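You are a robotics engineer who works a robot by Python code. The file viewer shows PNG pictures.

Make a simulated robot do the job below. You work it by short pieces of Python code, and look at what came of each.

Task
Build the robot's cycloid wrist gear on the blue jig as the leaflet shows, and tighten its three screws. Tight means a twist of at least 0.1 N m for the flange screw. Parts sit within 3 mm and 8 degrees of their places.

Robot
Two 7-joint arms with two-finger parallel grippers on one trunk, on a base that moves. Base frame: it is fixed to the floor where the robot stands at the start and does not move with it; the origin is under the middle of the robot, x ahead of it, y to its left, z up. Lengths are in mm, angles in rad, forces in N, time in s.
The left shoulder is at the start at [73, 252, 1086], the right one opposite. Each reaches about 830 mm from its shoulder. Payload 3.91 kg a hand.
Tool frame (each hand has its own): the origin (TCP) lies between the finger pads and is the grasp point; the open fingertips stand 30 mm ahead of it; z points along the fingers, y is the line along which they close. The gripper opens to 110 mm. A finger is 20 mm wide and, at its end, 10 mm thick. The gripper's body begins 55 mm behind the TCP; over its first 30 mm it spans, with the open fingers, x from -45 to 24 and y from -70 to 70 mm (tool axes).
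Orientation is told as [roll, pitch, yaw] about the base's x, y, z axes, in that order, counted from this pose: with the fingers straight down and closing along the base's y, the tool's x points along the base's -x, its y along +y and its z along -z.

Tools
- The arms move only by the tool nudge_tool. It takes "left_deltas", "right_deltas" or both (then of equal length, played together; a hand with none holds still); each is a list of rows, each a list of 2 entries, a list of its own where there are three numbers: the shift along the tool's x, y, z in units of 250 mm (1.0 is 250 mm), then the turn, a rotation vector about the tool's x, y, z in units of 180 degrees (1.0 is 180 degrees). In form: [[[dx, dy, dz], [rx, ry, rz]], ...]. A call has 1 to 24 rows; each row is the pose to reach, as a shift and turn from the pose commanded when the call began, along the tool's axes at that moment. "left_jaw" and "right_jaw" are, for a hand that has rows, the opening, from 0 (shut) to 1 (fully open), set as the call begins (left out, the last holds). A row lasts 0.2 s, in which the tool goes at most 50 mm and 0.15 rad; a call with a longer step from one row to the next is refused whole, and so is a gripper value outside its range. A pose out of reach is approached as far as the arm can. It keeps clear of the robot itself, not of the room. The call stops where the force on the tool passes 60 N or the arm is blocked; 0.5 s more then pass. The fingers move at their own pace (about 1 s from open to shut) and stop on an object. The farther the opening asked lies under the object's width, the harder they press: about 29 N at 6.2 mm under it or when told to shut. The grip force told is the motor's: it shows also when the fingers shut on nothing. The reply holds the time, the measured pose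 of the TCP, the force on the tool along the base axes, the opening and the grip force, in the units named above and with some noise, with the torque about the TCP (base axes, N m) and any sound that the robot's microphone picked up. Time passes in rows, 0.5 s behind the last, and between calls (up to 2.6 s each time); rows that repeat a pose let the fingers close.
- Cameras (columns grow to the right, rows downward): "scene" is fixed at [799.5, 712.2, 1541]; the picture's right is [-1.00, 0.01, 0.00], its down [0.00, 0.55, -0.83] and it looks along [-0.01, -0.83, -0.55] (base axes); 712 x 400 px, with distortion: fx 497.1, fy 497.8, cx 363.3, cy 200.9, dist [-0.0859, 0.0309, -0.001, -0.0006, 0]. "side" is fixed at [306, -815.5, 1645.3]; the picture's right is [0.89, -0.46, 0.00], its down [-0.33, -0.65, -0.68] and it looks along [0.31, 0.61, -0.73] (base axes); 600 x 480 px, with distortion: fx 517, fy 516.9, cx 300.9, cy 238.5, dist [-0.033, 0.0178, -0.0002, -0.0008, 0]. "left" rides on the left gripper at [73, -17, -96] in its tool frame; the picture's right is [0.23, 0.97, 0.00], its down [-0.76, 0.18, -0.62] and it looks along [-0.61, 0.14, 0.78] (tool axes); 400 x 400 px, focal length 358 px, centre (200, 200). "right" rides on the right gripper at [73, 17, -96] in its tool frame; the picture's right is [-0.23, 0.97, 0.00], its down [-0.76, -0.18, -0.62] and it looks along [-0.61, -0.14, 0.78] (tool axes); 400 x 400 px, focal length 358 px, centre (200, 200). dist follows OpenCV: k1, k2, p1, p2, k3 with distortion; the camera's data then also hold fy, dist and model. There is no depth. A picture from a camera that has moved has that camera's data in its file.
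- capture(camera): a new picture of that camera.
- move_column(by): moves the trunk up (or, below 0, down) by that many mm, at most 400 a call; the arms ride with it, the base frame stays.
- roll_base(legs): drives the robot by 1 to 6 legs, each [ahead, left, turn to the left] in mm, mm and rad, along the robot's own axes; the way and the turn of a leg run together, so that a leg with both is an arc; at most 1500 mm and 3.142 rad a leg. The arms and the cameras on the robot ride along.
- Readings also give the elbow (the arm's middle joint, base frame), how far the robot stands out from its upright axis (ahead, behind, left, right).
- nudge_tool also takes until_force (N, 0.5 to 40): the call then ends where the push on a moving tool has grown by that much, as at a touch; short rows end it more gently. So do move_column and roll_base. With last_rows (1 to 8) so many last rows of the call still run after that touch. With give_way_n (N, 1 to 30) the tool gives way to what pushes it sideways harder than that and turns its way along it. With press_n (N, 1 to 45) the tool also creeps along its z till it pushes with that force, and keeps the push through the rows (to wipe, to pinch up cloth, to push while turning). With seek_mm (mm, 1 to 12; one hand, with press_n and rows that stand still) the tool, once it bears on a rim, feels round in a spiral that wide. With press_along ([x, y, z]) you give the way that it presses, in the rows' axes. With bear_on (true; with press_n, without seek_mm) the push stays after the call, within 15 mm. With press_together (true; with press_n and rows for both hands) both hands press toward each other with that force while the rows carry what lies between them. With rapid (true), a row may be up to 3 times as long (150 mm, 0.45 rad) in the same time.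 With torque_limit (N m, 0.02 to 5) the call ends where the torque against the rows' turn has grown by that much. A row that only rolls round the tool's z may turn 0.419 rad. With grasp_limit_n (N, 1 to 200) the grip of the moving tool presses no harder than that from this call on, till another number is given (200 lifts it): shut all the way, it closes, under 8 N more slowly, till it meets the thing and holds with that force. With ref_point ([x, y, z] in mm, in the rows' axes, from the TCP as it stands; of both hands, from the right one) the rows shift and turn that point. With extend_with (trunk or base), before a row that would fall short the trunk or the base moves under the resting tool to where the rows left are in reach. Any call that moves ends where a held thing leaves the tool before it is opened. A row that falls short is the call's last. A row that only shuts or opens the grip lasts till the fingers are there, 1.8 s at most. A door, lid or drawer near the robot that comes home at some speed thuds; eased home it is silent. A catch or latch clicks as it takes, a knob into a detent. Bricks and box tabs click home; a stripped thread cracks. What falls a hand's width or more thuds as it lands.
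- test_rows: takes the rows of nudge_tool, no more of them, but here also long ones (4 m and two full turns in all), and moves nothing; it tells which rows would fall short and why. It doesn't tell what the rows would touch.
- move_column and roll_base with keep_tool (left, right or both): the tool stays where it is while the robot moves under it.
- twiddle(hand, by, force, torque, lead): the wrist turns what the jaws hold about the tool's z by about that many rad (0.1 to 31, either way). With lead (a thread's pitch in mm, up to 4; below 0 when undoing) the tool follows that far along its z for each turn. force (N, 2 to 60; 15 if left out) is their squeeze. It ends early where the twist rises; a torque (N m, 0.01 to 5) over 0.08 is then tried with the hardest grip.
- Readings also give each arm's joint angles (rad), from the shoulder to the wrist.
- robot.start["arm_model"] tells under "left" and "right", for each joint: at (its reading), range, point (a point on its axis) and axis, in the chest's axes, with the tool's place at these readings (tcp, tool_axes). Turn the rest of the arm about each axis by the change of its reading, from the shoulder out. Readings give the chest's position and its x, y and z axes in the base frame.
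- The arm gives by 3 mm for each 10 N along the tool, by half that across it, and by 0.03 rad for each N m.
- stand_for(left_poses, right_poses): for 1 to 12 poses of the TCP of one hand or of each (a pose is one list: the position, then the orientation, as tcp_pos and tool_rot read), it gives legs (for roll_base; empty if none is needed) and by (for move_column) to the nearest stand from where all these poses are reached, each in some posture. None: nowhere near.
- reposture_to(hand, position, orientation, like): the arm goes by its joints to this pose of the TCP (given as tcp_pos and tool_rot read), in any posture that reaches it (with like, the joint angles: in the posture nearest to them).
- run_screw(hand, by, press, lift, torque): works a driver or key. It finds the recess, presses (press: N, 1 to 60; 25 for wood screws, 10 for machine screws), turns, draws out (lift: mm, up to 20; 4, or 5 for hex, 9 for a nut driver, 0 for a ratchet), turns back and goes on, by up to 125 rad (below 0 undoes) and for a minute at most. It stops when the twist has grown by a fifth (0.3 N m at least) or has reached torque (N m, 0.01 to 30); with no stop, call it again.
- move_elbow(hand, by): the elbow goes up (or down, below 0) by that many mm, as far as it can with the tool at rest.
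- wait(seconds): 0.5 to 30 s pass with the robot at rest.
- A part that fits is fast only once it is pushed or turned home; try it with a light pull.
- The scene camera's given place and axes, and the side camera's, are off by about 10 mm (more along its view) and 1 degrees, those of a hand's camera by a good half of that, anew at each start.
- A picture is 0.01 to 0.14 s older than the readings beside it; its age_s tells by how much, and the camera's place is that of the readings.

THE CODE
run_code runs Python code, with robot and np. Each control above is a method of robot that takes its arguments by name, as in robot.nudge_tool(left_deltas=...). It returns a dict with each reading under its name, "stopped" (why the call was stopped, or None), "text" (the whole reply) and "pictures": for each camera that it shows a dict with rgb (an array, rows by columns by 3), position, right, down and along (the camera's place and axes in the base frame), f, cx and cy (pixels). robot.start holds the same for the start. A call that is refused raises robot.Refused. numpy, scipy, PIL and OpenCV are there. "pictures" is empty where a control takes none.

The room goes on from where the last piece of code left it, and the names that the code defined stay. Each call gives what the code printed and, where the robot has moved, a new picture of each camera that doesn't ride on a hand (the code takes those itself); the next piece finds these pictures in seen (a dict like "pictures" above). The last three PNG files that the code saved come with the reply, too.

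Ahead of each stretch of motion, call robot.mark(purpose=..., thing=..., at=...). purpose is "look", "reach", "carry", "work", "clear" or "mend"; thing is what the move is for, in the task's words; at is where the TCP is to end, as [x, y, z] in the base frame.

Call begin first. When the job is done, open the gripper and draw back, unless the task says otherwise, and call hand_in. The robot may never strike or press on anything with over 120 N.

Request:
begin()

```text
The code runs in /workdir/runs/start0.
time_s: 0.0
left_tcp_pos: [484.8, 180.5, 1144.0]
left_tool_rot: [-0.001, 0.0, 0.001]
left_force: [0.4, -1.0, -0.3]
left_wrist_torque: [0.0, 0.0, -0.01]
left_finger_gap: 110.0
left_gripper_force: 0.0
left_joint angles: [2.573, 0.616, -1.459, 1.611, -1.154, 1.92, -2.049]
left_elbow: [329.9, 416.2, 1218.2]
right_tcp_pos: [383.2, -200.6, 1135.5]
right_tool_rot: [0.0, -0.001, 0.001]
right_force: [0.9, 0.5, 0.2]
right_wrist_torque: [-0.01, -0.01, 0.02]
right_finger_gap: 109.9
right_gripper_force: 0.1
right_joint angles: [2.599, 0.808, -1.365, 2.007, -0.997, 1.904, -1.805]
right_elbow: [291.2, -474.0, 1206.5]
trunk travel left (down, up): [-350.0, 164.0]
robot x, y, heading: [1.0, 4.1, -0.002]
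stands out: [536.0, 306.0, 490.0, 541.0]
chest position: [55.3, 0.7, 1096.0]
chest axes: [[0.8595, 0.0, -0.5112], [0.0, 1.0, 0.0], [0.5112, 0.0, 0.8595]]
at 0 s; pictures: scene, side
```

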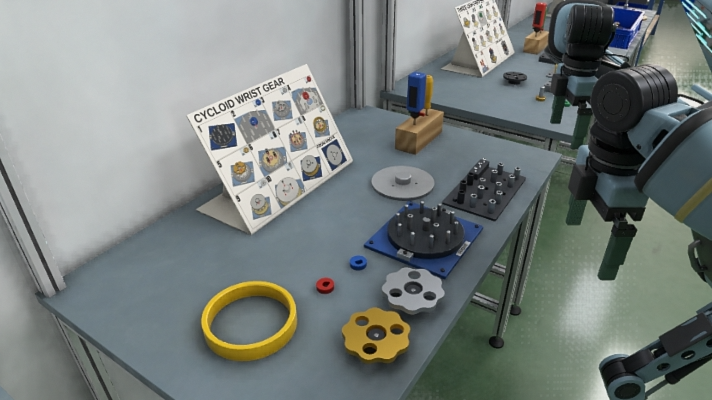

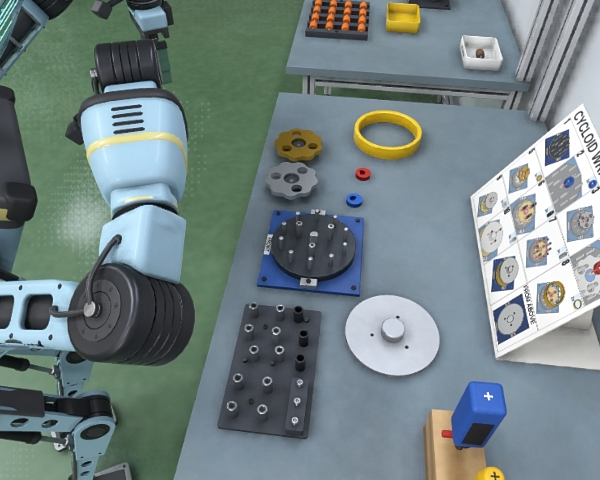

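```python
import cv2, json
from PIL import Image
print(robot.start.keys())
for k,v in robot.start.items():
    if k not in ('pictures',): print(k, v)
for k,p in robot.start['pictures'].items():
    print(k, {a:b for a,b in p.items() if a!='rgb'})
def save(img,name,s=1):
    im=Image.fromarray(np.asarray(img).astype(np.uint8))
    if s!=1: im=im.resize((int(im.width*s),int(im.height*s)),Image.LANCZOS)
    im.save(name)
P=robot.start['pictures']
save(P['scene']['rgb'][50:245,175:365],'a.png',6)
save(P['side']['rgb'][95:375,460:600],'b.png',5)
r=robot.capture(camera='left'); print(r.keys())
l=r['pictures']['left']; r=robot.capture(camera='right')['pictures']['right']
save(np.hstack([l['rgb'],r['rgb']]),'c.png',2)
```

```text
dict_keys(['stopped', 'text', 'time_s', 'left_tcp_pos', 'left_tool_rot', 'left_force', 'left_wrist_torque', 'left_finger_gap', 'left_gripper_force', 'left_joint angles', 'left_elbow', 'right_tcp_pos', 'right_tool_rot', 'right_force', 'right_wrist_torque', 'right_finger_gap', 'right_gripper_force', 'right_joint angles', 'right_elbow', 'trunk travel left (down, up)', 'robot x, y, heading', 'stands out', 'chest position', 'chest axes', 'pictures', 'arm_model'])
stopped None
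text time_s: 0.0
left_tcp_pos: [484.8, 180.5, 1144.0]
left_tool_rot: [-0.001, 0.0, 0.001]
left_force: [0.4, -1.0, -0.3]
left_wrist_torque: [0.0, 0.0, -0.01]
left_finger_gap: 110.0
left_gripper_force: 0.0
left_joint angles: [2.573, 0.616, -1.459, 1.611, -1.154, 1.92, -2.049]
left_elbow: [329.9, 416.2, 1218.2]
right_tcp_pos: [383.2, -200.6, 1135.5]
right_tool_rot: [0.0, -0.001, 0.001]
right_force: [0.9, 0.5, 0.2]
right_wrist_torque: [-0.01, -0.01, 0.02]
right_finger_gap: 109.9
right_gripper_force: 0.1
right_joint angles: [2.599, 0.808, -1.365, 2.007, -0.997, 1.904, -1.805]
right_elbow: [291.2, -474.0, 1206.5]
trunk travel left (down, up): [-350.0, 164.0]
robot x, y, heading: [1.0, 4.1, -0.002]
stands out: [536.0, 306.0, 490.0, 541.0]
chest position: [55.3, 0.7, 1096.0]
chest axes: [[0.8595, 0.0, -0.5112], [0.0, 1.0, 0.0], [0.5112, 0.0, 0.8595]]
time_s 0.0
left_tcp_pos [484.8, 180.5, 1144.0]
left_tool_rot [-0.001, 0.0, 0.001]
left_force [0.4, -1.0, -0.3]
left_wrist_torque [0.0, 0.0, -0.01]
left_finger_gap 110.0
left_gripper_force 0.0
left_joint angles [2.573, 0.616, -1.459, 1.611, -1.154, 1.92, -2.049]
left_elbow [329.9, 416.2, 1218.2]
right_tcp_pos [383.2, -200.6, 1135.5]
right_tool_rot [0.0, -0.001, 0.001]
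right_force [0.9, 0.5, 0.2]
right_wrist_torque [-0.01, -0.01, 0.02]
right_finger_gap 109.9
right_gripper_force 0.1
right_joint angles [2.599, 0.808, -1.365, 2.007, -0.997, 1.904, -1.805]
right_elbow [291.2, -474.0, 1206.5]
trunk travel left (down, up) [-350.0, 164.0]
robot x, y, heading [1.0, 4.1, -0.002]
stands out [536.0, 306.0, 490.0, 541.0]
chest position [55.3, 0.7, 1096.0]
chest axes [[0.8595, 0.0, -0.5112], [0.0, 1.0, 0.0], [0.5112, 0.0, 0.8595]]
arm_model {'left': {'at': [2.57262, 0.61593, -1.45927, 1.61024, -1.15419, 1.91916, -2.04937], 'range': [[-1.15192, 2.96706], [-0.40143, 2.56563], [-2.56563, 2.56563], [0.03491, 2.51327], [-2.86234, 2.86234], [-2.00713, 2.00713], [-3.00197, 3.00197]], 'point': [[20.0, 182.0, 0.0], [20.0, 252.0, 0.0], [63.9, 309.7, 68.6], [172.8, 419.9, 245.1], [205.8, 354.4, 317.1], [247.2, 180.3, 424.9], [275.3, 180.3, 377.7]], 'axis': [[0.0, -1.0, 0.0], [-0.8424, 0.0, 0.5388], [-0.4398, -0.5778, -0.6876], [0.8718, -0.0908, -0.4813], [-0.1982, 0.8333, -0.5161], [0.7624, 0.462, 0.4532], [-0.5114, 0.0009, 0.8594]], 'slides': [False, False, False, False, False, False, False], 'tcp': [344.3, 180.1, 261.7], 'tool_axes': [[-0.8594, -0.0016, -0.5114], [-0.0009, 1.0, -0.0016], [0.5114, -0.0009, -0.8594]]}, 'right': {'at': [2.59862, 0.80721, -1.3645, 2.0073, -0.99676, 1.90485, -1.80537], 'range': [[-1.15192, 2.96706], [-0.40143, 2.56563], [-2.56563, 2.56563], [0.03491, 2.51327], [-2.86234, 2.86234], [-2.00713, 2.00713], [-3.00197, 3.00197]], 'point': [[20.0, -182.0, 0.0], [20.0, -252.0, 0.0], [55.7, -324.1, 59.1], [144.6, -472.1, 218.4], [158.8, -392.8, 282.2], [163.2, -200.9, 364.6], [191.3, -200.9, 317.3]], 'axis': [[0.0, -1.0, 0.0], [0.8562, 0.0, -0.5167], [0.3573, -0.7224, 0.5921], [-0.9145, -0.1417, 0.379], [0.021, 0.9188, 0.3942], [-0.8359,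 0.2324, -0.4972], [0.5113, 0.0002, -0.8594]], 'slides': [False, False, False, False, False, False, False], 'tcp': [260.3, -200.9, 201.3], 'tool_axes': [[-0.8594, 0.0001, -0.5113], [0.0, 1.0, 0.0002], [0.5113, 0.0002, -0.8594]]}}
scene {'position': array([ 799.5,  712.2, 1541. ]), 'right': array([-1.    ,  0.0072,  0.    ]), 'down': array([ 0.004 ,  0.5529, -0.8333]), 'along': array([-0.006 , -0.8332, -0.5529]), 'f': 497.1, 'cx': 363.3, 'cy': 200.9, 'fy': 497.8, 'dist': array([-0.0859,  0.0309, -0.001 , -0.0006,  0.    ]), 'model': 'radial', 'age_s': 0.047}
right {'position': array([ 307.4, -183.8, 1231.4]), 'right': array([2.279e-01, 9.737e-01, 1.000e-04]), 'down': array([ 0.7612, -0.1782,  0.6236]), 'along': array([ 0.6072, -0.1421, -0.7817]), 'f': 357.7, 'cx': 200.0, 'cy': 200.0, 'age_s': 0.031}
left {'position': array([ 413.6,  162.9, 1241.4]), 'right': array([-0.2279,  0.9737, -0.0011]), 'down': array([0.7612, 0.1789, 0.6233]), 'along': array([ 0.6072,  0.1413, -0.7819]), 'f': 357.7, 'cx': 200.0, 'cy': 200.0, 'age_s': 0.053}
side {'position': array([ 306. , -815.5, 1645.3]), 'right': array([ 0.8902, -0.4556,  0.    ]), 'down': array([-0.3331, -0.6508, -0.6823]), 'along': array([ 0.3109,  0.6074, -0.7311]), 'f': 517.0, 'cx': 300.9, 'cy': 238.5, 'fy': 516.9, 'dist': array([-0.033 ,  0.0178, -0.0002, -0.0008,  0.    ]), 'model': 'radial', 'age_s': 0.036}
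dict_keys(['stopped', 'text', 'taken', 'pictures'])
at 0 s; pictures: a.png, b.png, c.png
```

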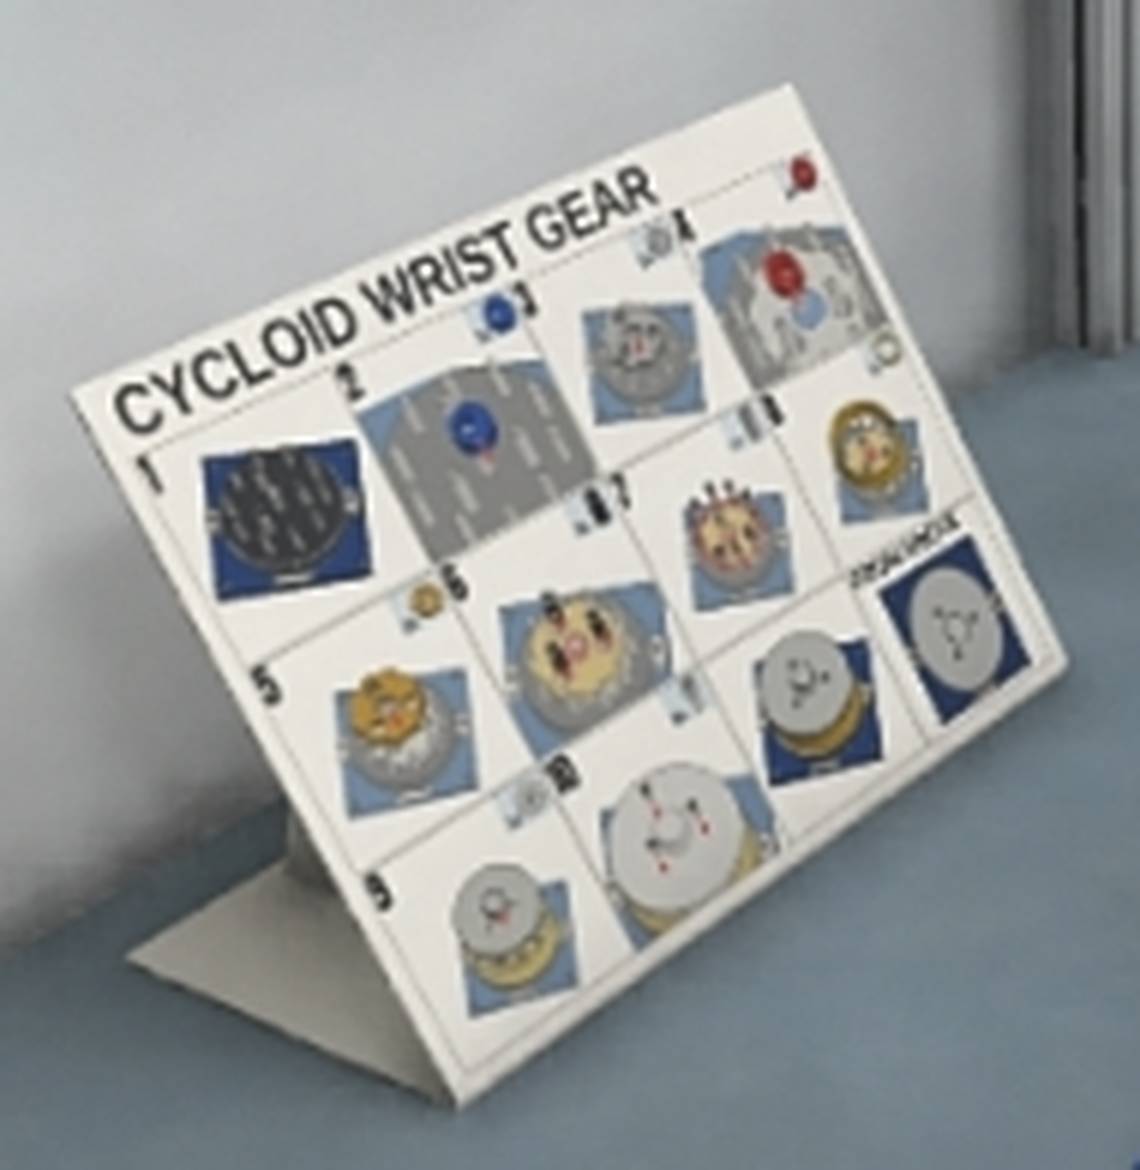

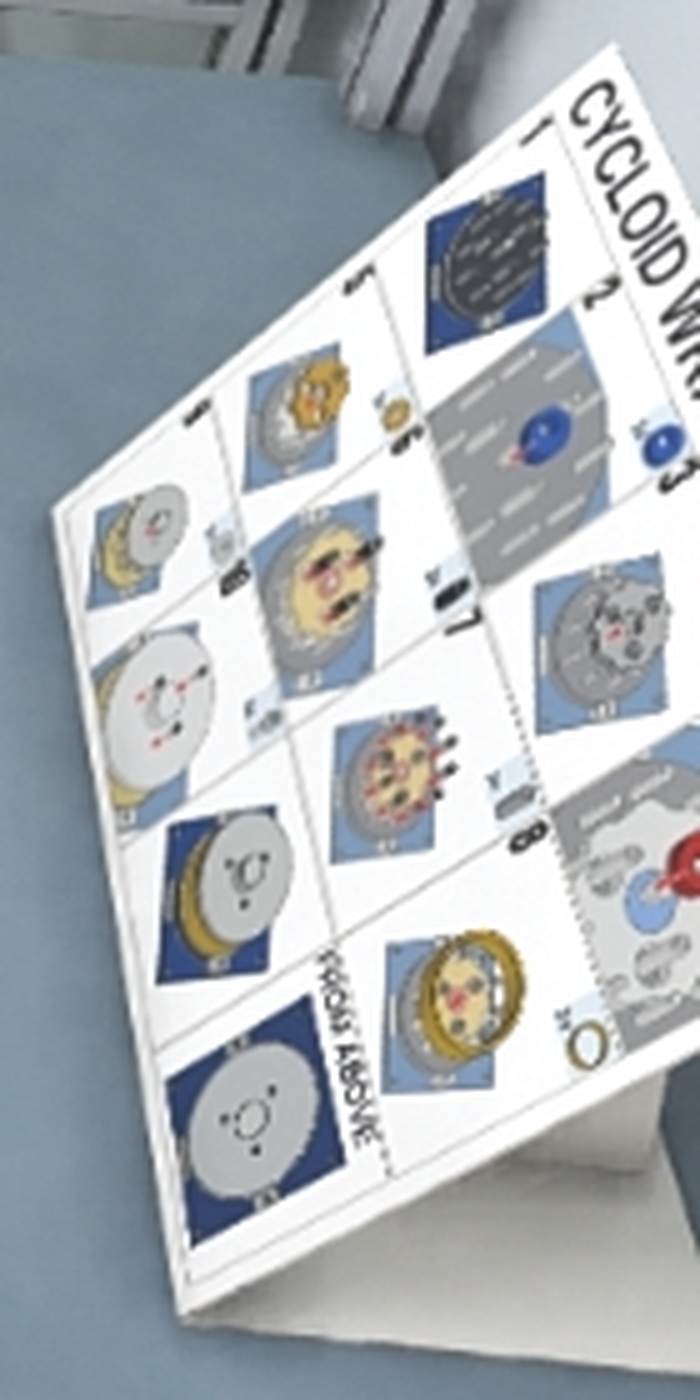

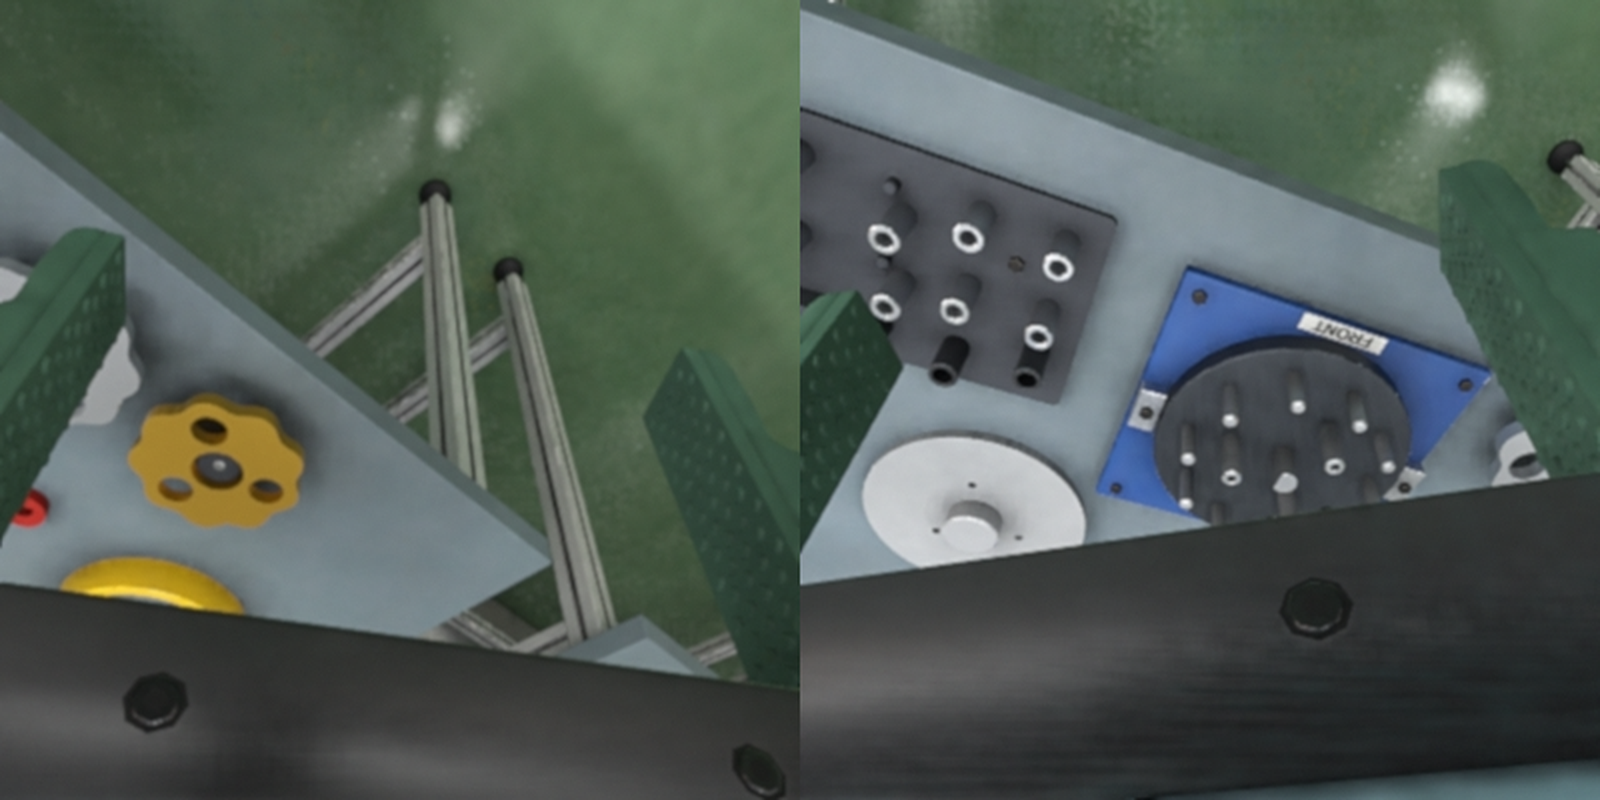

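```python
def avg(cam,n=12):
    acc=[]
    for i in range(n):
        p=robot.capture(camera=cam)['pictures'][cam]
        acc.append(p['rgb'].astype(np.float32))
    q=dict(p); q['rgb']=np.mean(acc,0); q['sd']=np.std(acc,0).mean()
    return q
S0=avg('scene'); D0=avg('side'); L0=avg('left'); R0=avg('right')
print(S0['sd'],D0['sd'],L0['sd'],R0['sd'])
def crop(p,x0,y0,x1,y1,s,name=None,grid=0):
    img=p['rgb'] if isinstance(p,dict) else p
    im=cv2.resize(np.clip(img[y0:y1,x0:x1],0,255).astype(np.float32),None,fx=s,fy=s,interpolation=cv2.INTER_CUBIC)
    im=np.clip(im,0,255).astype(np.uint8).copy()
    if grid:
        for x in range((x0//grid+1)*grid,x1,grid):
            X=int((x-x0+.5)*s); cv2.line(im,(X,0),(X,8),(255,0,0),1); cv2.putText(im,str(x),(X-12,20),0,0.4,(255,0,0),1)
        for y in range((y0//grid+1)*grid,y1,grid):
            Y=int((y-y0+.5)*s); cv2.line(im,(0,Y),(8,Y),(255,0,0),1); cv2.putText(im,str(y),(10,Y+4),0,0.4,(255,0,0),1)
    if name: Image.fromarray(im).save(name)
    return im
src=np.float32([[175+72/6,50+385/6],[175+792/6,50+84/6],[175+1068/6,50+660/6],[175+458/6,50+1105/6]])-0.5
dst=np.float32([[0,0],[1500,0],[1500,1200],[0,1200]])
H=cv2.getPerspectiveTransform(src,dst)
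w=cv2.warpPerspective(S0['rgb'],H,(1500,1200),flags=cv2.INTER_CUBIC)
save(np.clip(w,0,255),'a.png')
crop(D0,200,90,520,480,4,'b.png',20)
crop(S0,320,140,560,380,6,'c.png',20);
```

```text
0.716543 0.7340374 3.106134 2.7982593
at 0 s; pictures: a.png, b.png, c.png
```

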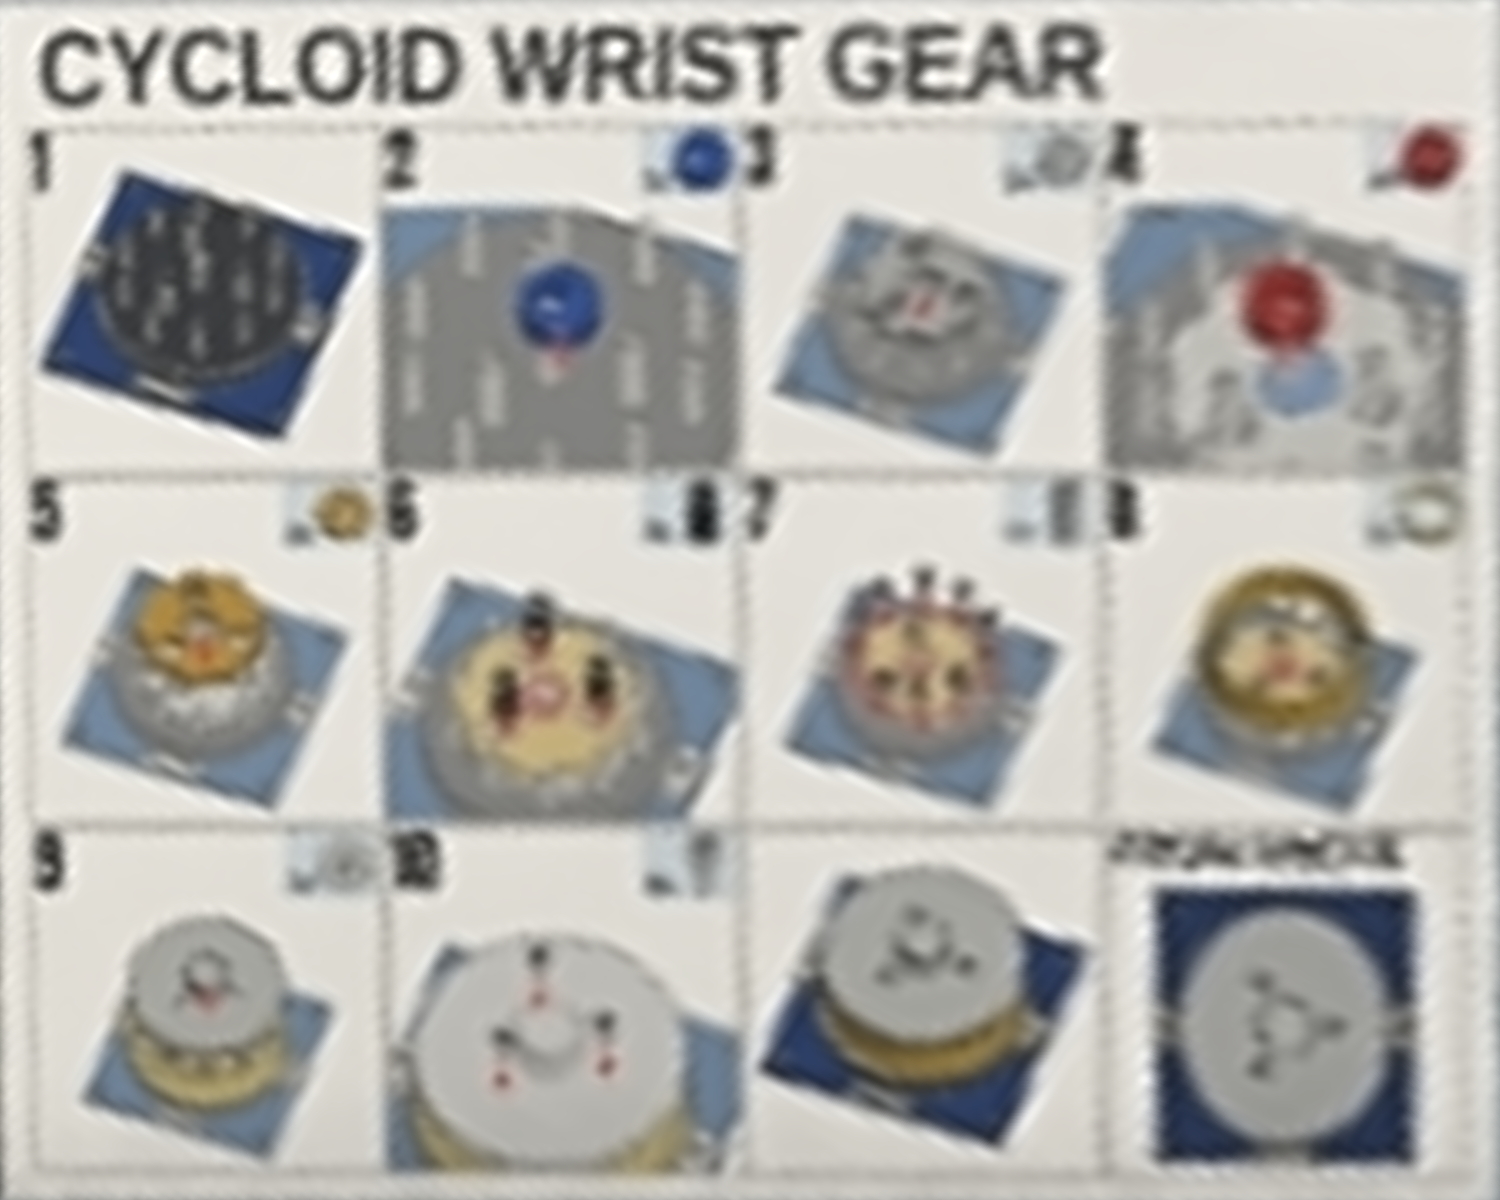

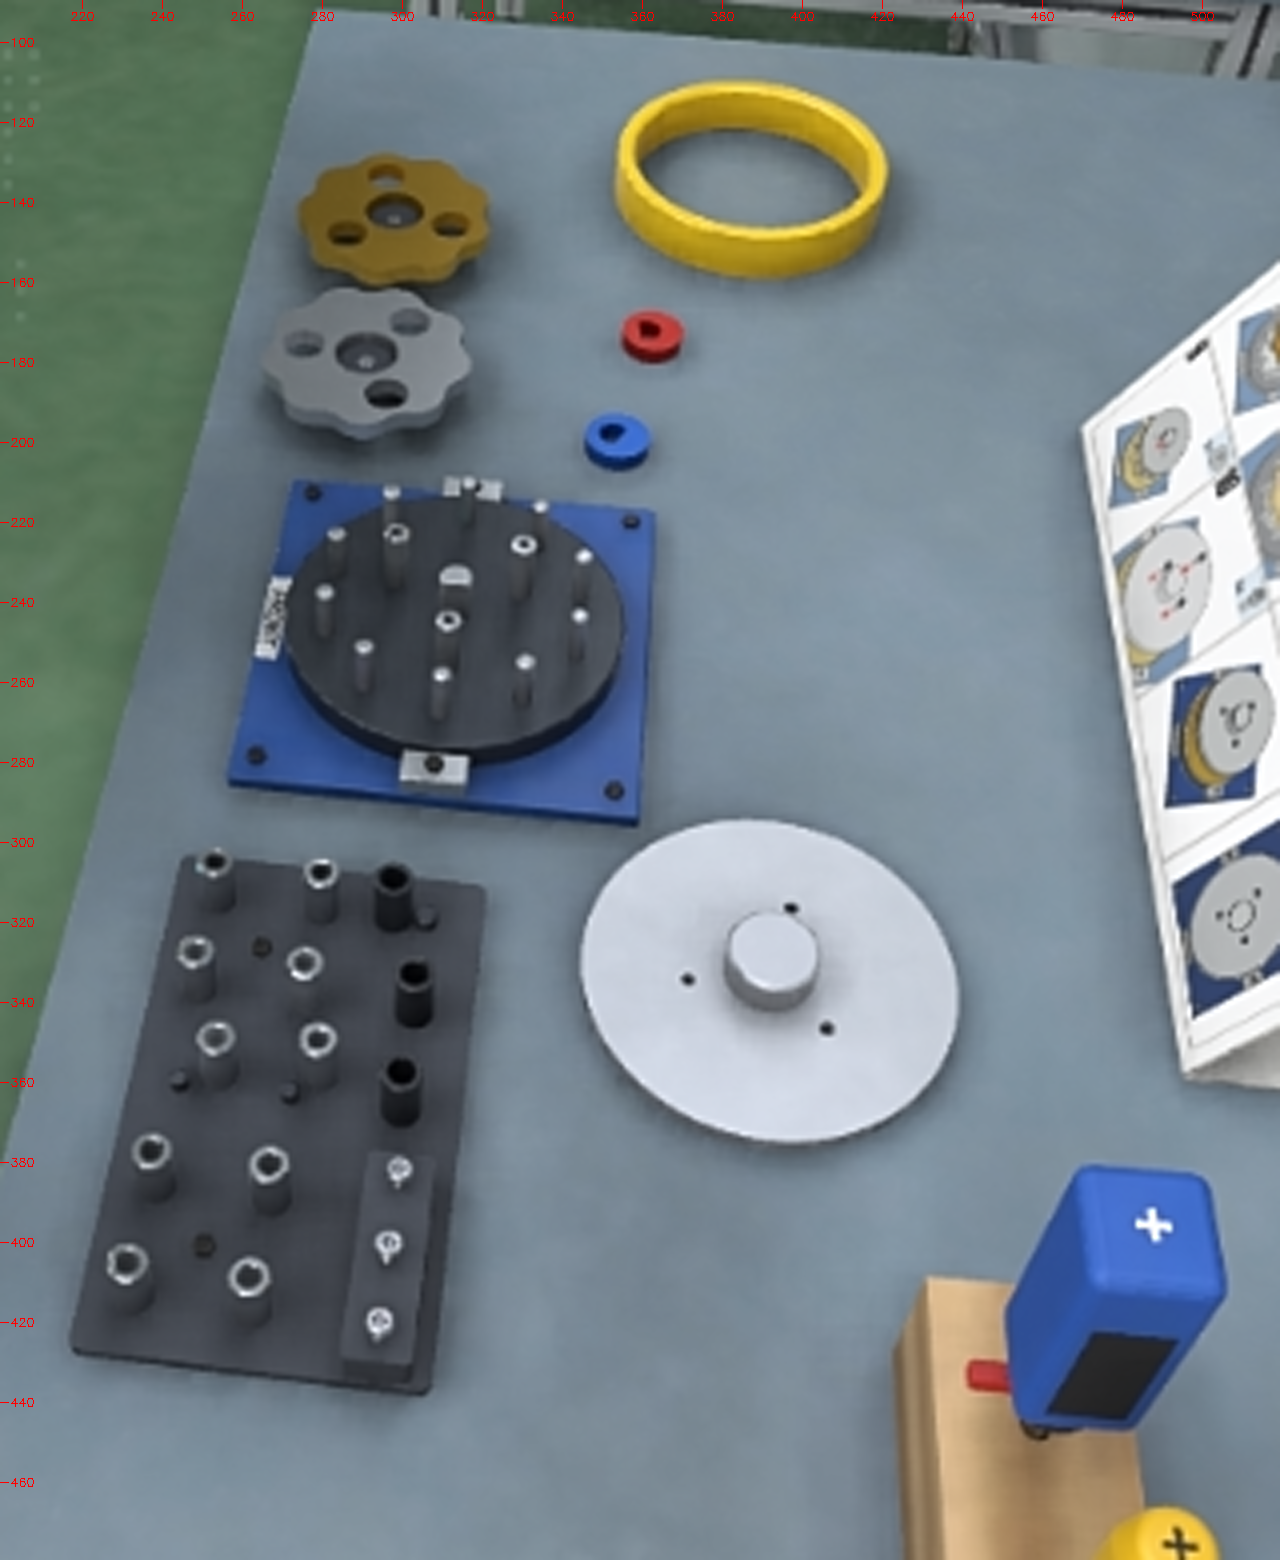

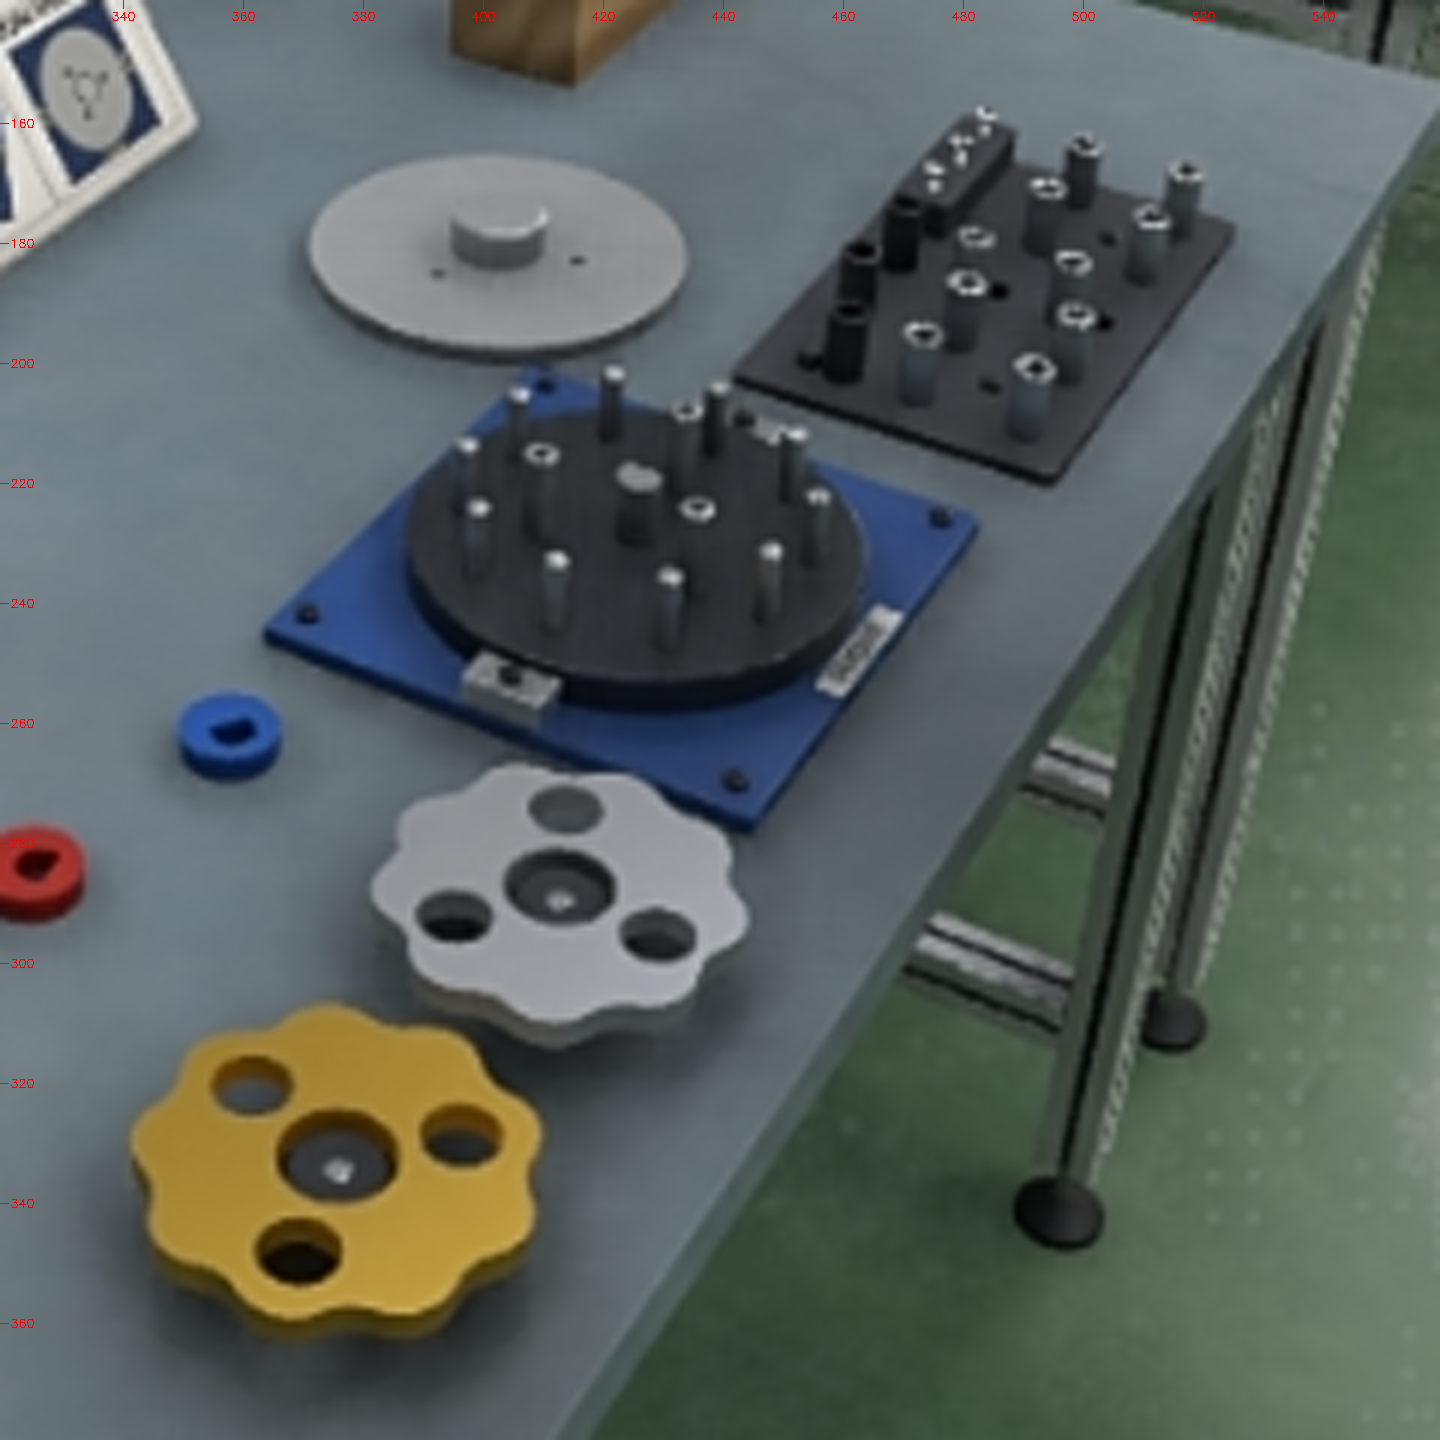

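```python
from scipy.spatial.transform import Rotation as Rot
from scipy.optimize import least_squares
np.set_printoptions(precision=2,suppress=True,linewidth=160)
def camR(p): 
    M=np.array([p['right'],p['down'],p['along']],float)
    U,_,Vt=np.linalg.svd(M); return U@Vt
def camK(p): return np.array([[p['f'],0,p['cx']],[0,p.get('fy',p['f']),p['cy']],[0,0,1.]])
def proj(p,X):
    X=np.atleast_2d(np.asarray(X,float)); c=(X-np.asarray(p['position']))@camR(p).T
    x=c[:,0]/c[:,2]; y=c[:,1]/c[:,2]
    if 'dist' in p:
        k1,k2,p1,p2,k3=p['dist']; r2=x*x+y*y; g=1+k1*r2+k2*r2**2+k3*r2**3
        x,y=x*g+2*p1*x*y+p2*(r2+2*x*x), y*g+p1*(r2+2*y*y)+2*p2*x*y
    return np.c_[p['f']*x+p['cx'],p.get('fy',p['f'])*y+p['cy']]
def ray(p,uv):
    uv=np.atleast_2d(np.asarray(uv,float))
    n=cv2.undistortPoints(uv.reshape(-1,1,2),camK(p),np.asarray(p.get('dist',np.zeros(5)),float)).reshape(-1,2)
    d=np.c_[n,np.ones(len(n))]@camR(p); return d/np.linalg.norm(d,axis=1,keepdims=True)
def onz(p,uv,z):
    d=ray(p,uv); o=np.asarray(p['position']); return o+d*((z-o[2])/d[:,2])[:,None]
def tri(obs):
    A=np.zeros((3,3));b=np.zeros(3)
    for p,uv in obs:
        d=ray(p,uv)[0];M=np.eye(3)-np.outer(d,d);A+=M;b+=M@p['position']
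    X=np.linalg.solve(A,b); return X,[ (proj(p,X)[0]-uv).round(1) for p,uv in obs]
sc=lambda X,Y:np.array([320+X/6-.5,140+Y/6-.5]); sd=lambda X,Y:np.array([200+X/4-.5,90+Y/4-.5])
pairs={'p0':((719,387),(442,675)),'p1':((797,434),(364,647)),'p2':((819,496),(324,593)),'p3':((771,551),(336,534)),'p4':((671,576),(391,492)),'p5':((556,559),(469,483)),'p6':((479,508),(541,507)),'p7':((468,445),(584,556)),'p8':((519,395),(580,616)),'p9':((614,373),(525,662)),
'q0':((686,411),(448,620)),'q1':((698,509),(396,532)),'q2':((541,454),(523,544)),'sh':((638,477),(456,575)),
'jFR':((940,517),(256,755)),'jFL':((735,780),(313,493)),'jBL':((307,613),(631,521)),'jBR':((545,385),(614,791)),
'blue':((230,724),(617,435)),'red':((34,864),(653,331)),'greypin':((561,901),(366,360)),'goldpin':((339,1170),(394,217)),
'r0':((1034,368),(214,862)),'r1':((922,333),(321,872)),'r2':((1076,316),(195,951)),'r3':((967,282),(304,963)),'r4':((1072,262),(216,1037)),'r5':((976,237),(318,1039)),'r6':((1151,217),(152,1151)),'r7':((1046,188),(269,1164)),'r8':((1185,172),(127,1263)),'r9':((1084,146),(249,1277)),
'b0':((850,312),(394,878)),'b1':((862,251),(415,973)),'b2':((905,204),(401,1071)),
's0':((933,170),(399,1168)),'s1':((961,143),(388,1243)),'s2':((987,116),(379,1321)),
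'knob':((499,214),(773,950)),'fh0':((438,273),(791,908)),'fh1':((577,260),(688,979))}
T0={}
for k,(a,b) in pairs.items():
    X,e=tri([(S0,sc(*a)),(D0,sd(*b))]); T0[k]=X; print(k,X.round(1),e)
crop(R0,0,40,400,300,4,'a.png',20); crop(L0,0,120,240,330,6,'b.png',20); crop(S0,380,60,460,160,10,'c.png',10);
```

```text
p0 [ 616.  -246.5  895.6] [array([-0.3, -0.1]), array([-0.4,  0.1])]
p1 [ 590.6 -213.7  895.9] [array([-0.3, -0.1]), array([-0.4,  0.1])]
p2 [ 588.7 -173.   896.4] [array([-0.3, -0.1]), array([-0.3,  0.1])]
p3 [ 611.7 -139.1  896.9] [array([-0.3, -0.1]), array([-0.3,  0.1])]
p4 [ 649.9 -124.7  897.2] [array([-0.5, -0.2]), array([-0.5,  0.1])]
p5 [ 689.6 -136.3  896.3] [array([-0.5, -0.2]), array([-0.5,  0.1])]
p6 [ 714.8 -168.4  895.5] [array([-0.4, -0.2]), array([-0.4,  0.1])]
p7 [ 716.5 -208.8  895.3] [array([-0.5, -0.2]), array([-0.5,  0.2])]
p8 [ 694.4 -243.   894.8] [array([-0.4, -0.2]), array([-0.5,  0.2])]
p9 [ 655.7 -257.2  895.2] [array([-0.3, -0.1]), array([-0.3,  0.1])]
q0 [ 632.5 -221.2  901.7] [array([-0.3, -0.1]), array([-0.4,  0.1])]
q1 [ 636.5 -156.9  902.8] [array([-0.4, -0.1]), array([-0.5,  0.1])]
q2 [ 690.2 -193.   902. ] [array([-0.3, -0.1]), array([-0.4,  0.1])]
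sh [ 653.9 -189.6  893.7] [array([-0.3, -0.1]), array([-0.4,  0.1])]
jFR [ 529.  -218.4  852.8] [array([-0.2, -0. ]), array([-0.2,  0. ])]
jFL [631.4 -65.5 853.6] [array([-0.6, -0.2]), array([-0.5,  0.1])]
jBL [ 777.3 -162.4  851.7] [array([-0.2, -0.1]), array([-0.3,  0.1])]
jBR [ 674.9 -315.7  850.1] [array([-0.1, -0. ]), array([-0.1,  0. ])]
blue [806.1 -99.5 851.5] [array([-0.4, -0.2]), array([-0.4,  0.1])]
red [872.6 -29.7 850.3] [array([-0.8, -0.4]), array([-0.7,  0.3])]
greypin [699.6   7.3 867. ] [array([-0.9, -0.3]), array([-0.7,  0.2])]
goldpin [774.7 120.1 868.1] [array([-1. , -0.4]), array([-0.7,  0.2])]
r0 [ 480.  -285.2  877.7] [array([0.1, 0. ]), array([ 0.1, -0. ])]
r1 [ 520.8 -312.1  877.4] [array([0., 0.]), array([ 0., -0.])]
r2 [ 453.5 -324.9  877.2] [array([0., 0.]), array([ 0., -0.])]
r3 [ 493.6 -352.1  877. ] [array([0.1, 0. ]), array([ 0.1, -0. ])]
r4 [ 444.7 -368.4  876.8] [array([0.1, 0. ]), array([ 0.1, -0. ])]
r5 [ 482.4 -389.   877. ] [array([-0.1, -0. ]), array([-0.1,  0. ])]
r6 [ 400.4 -405.6  877. ] [array([0.2, 0. ]), array([ 0.3, -0. ])]
r7 [ 440.8 -432.2  876.2] [array([0.3, 0. ]), array([ 0.4, -0.1])]
r8 [ 373.7 -445.8  876.6] [array([0.4, 0. ]), array([ 0.6, -0.1])]
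r9 [ 413.9 -472.1  875.2] [array([0.2, 0. ]), array([ 0.4, -0.1])]
b0 [ 548.2 -329.5  876.8] [array([-0.2, -0.1]), array([-0.3,  0.1])]
b1 [ 534.1 -378.4  876.6] [array([-0.1, -0. ]), array([-0.1,  0. ])]
b2 [ 507.4 -418.5  876.2] [array([0.1, 0. ]), array([ 0.2, -0. ])]
s0 [ 487.3 -455.7  872.2] [array([0., 0.]), array([ 0.1, -0. ])]
s1 [ 468.9 -482.3  871.2] [array([0., 0.]), array([ 0.1, -0. ])]
s2 [ 451.2 -509.1  870.7] [array([-0., -0.]), array([-0.1,  0. ])]
knob [ 686.  -433.2  863.1] [array([-0.1, -0. ]), array([-0.1,  0. ])]
fh0 [ 714.2 -409.8  846.8] [array([-0.1, -0. ]), array([-0.2,  0.1])]
fh1 [ 651.3 -420.5  846.7] [array([-0., -0.]), array([-0.,  0.])]
at 0 s; pictures: a.png, b.png, c.png
```

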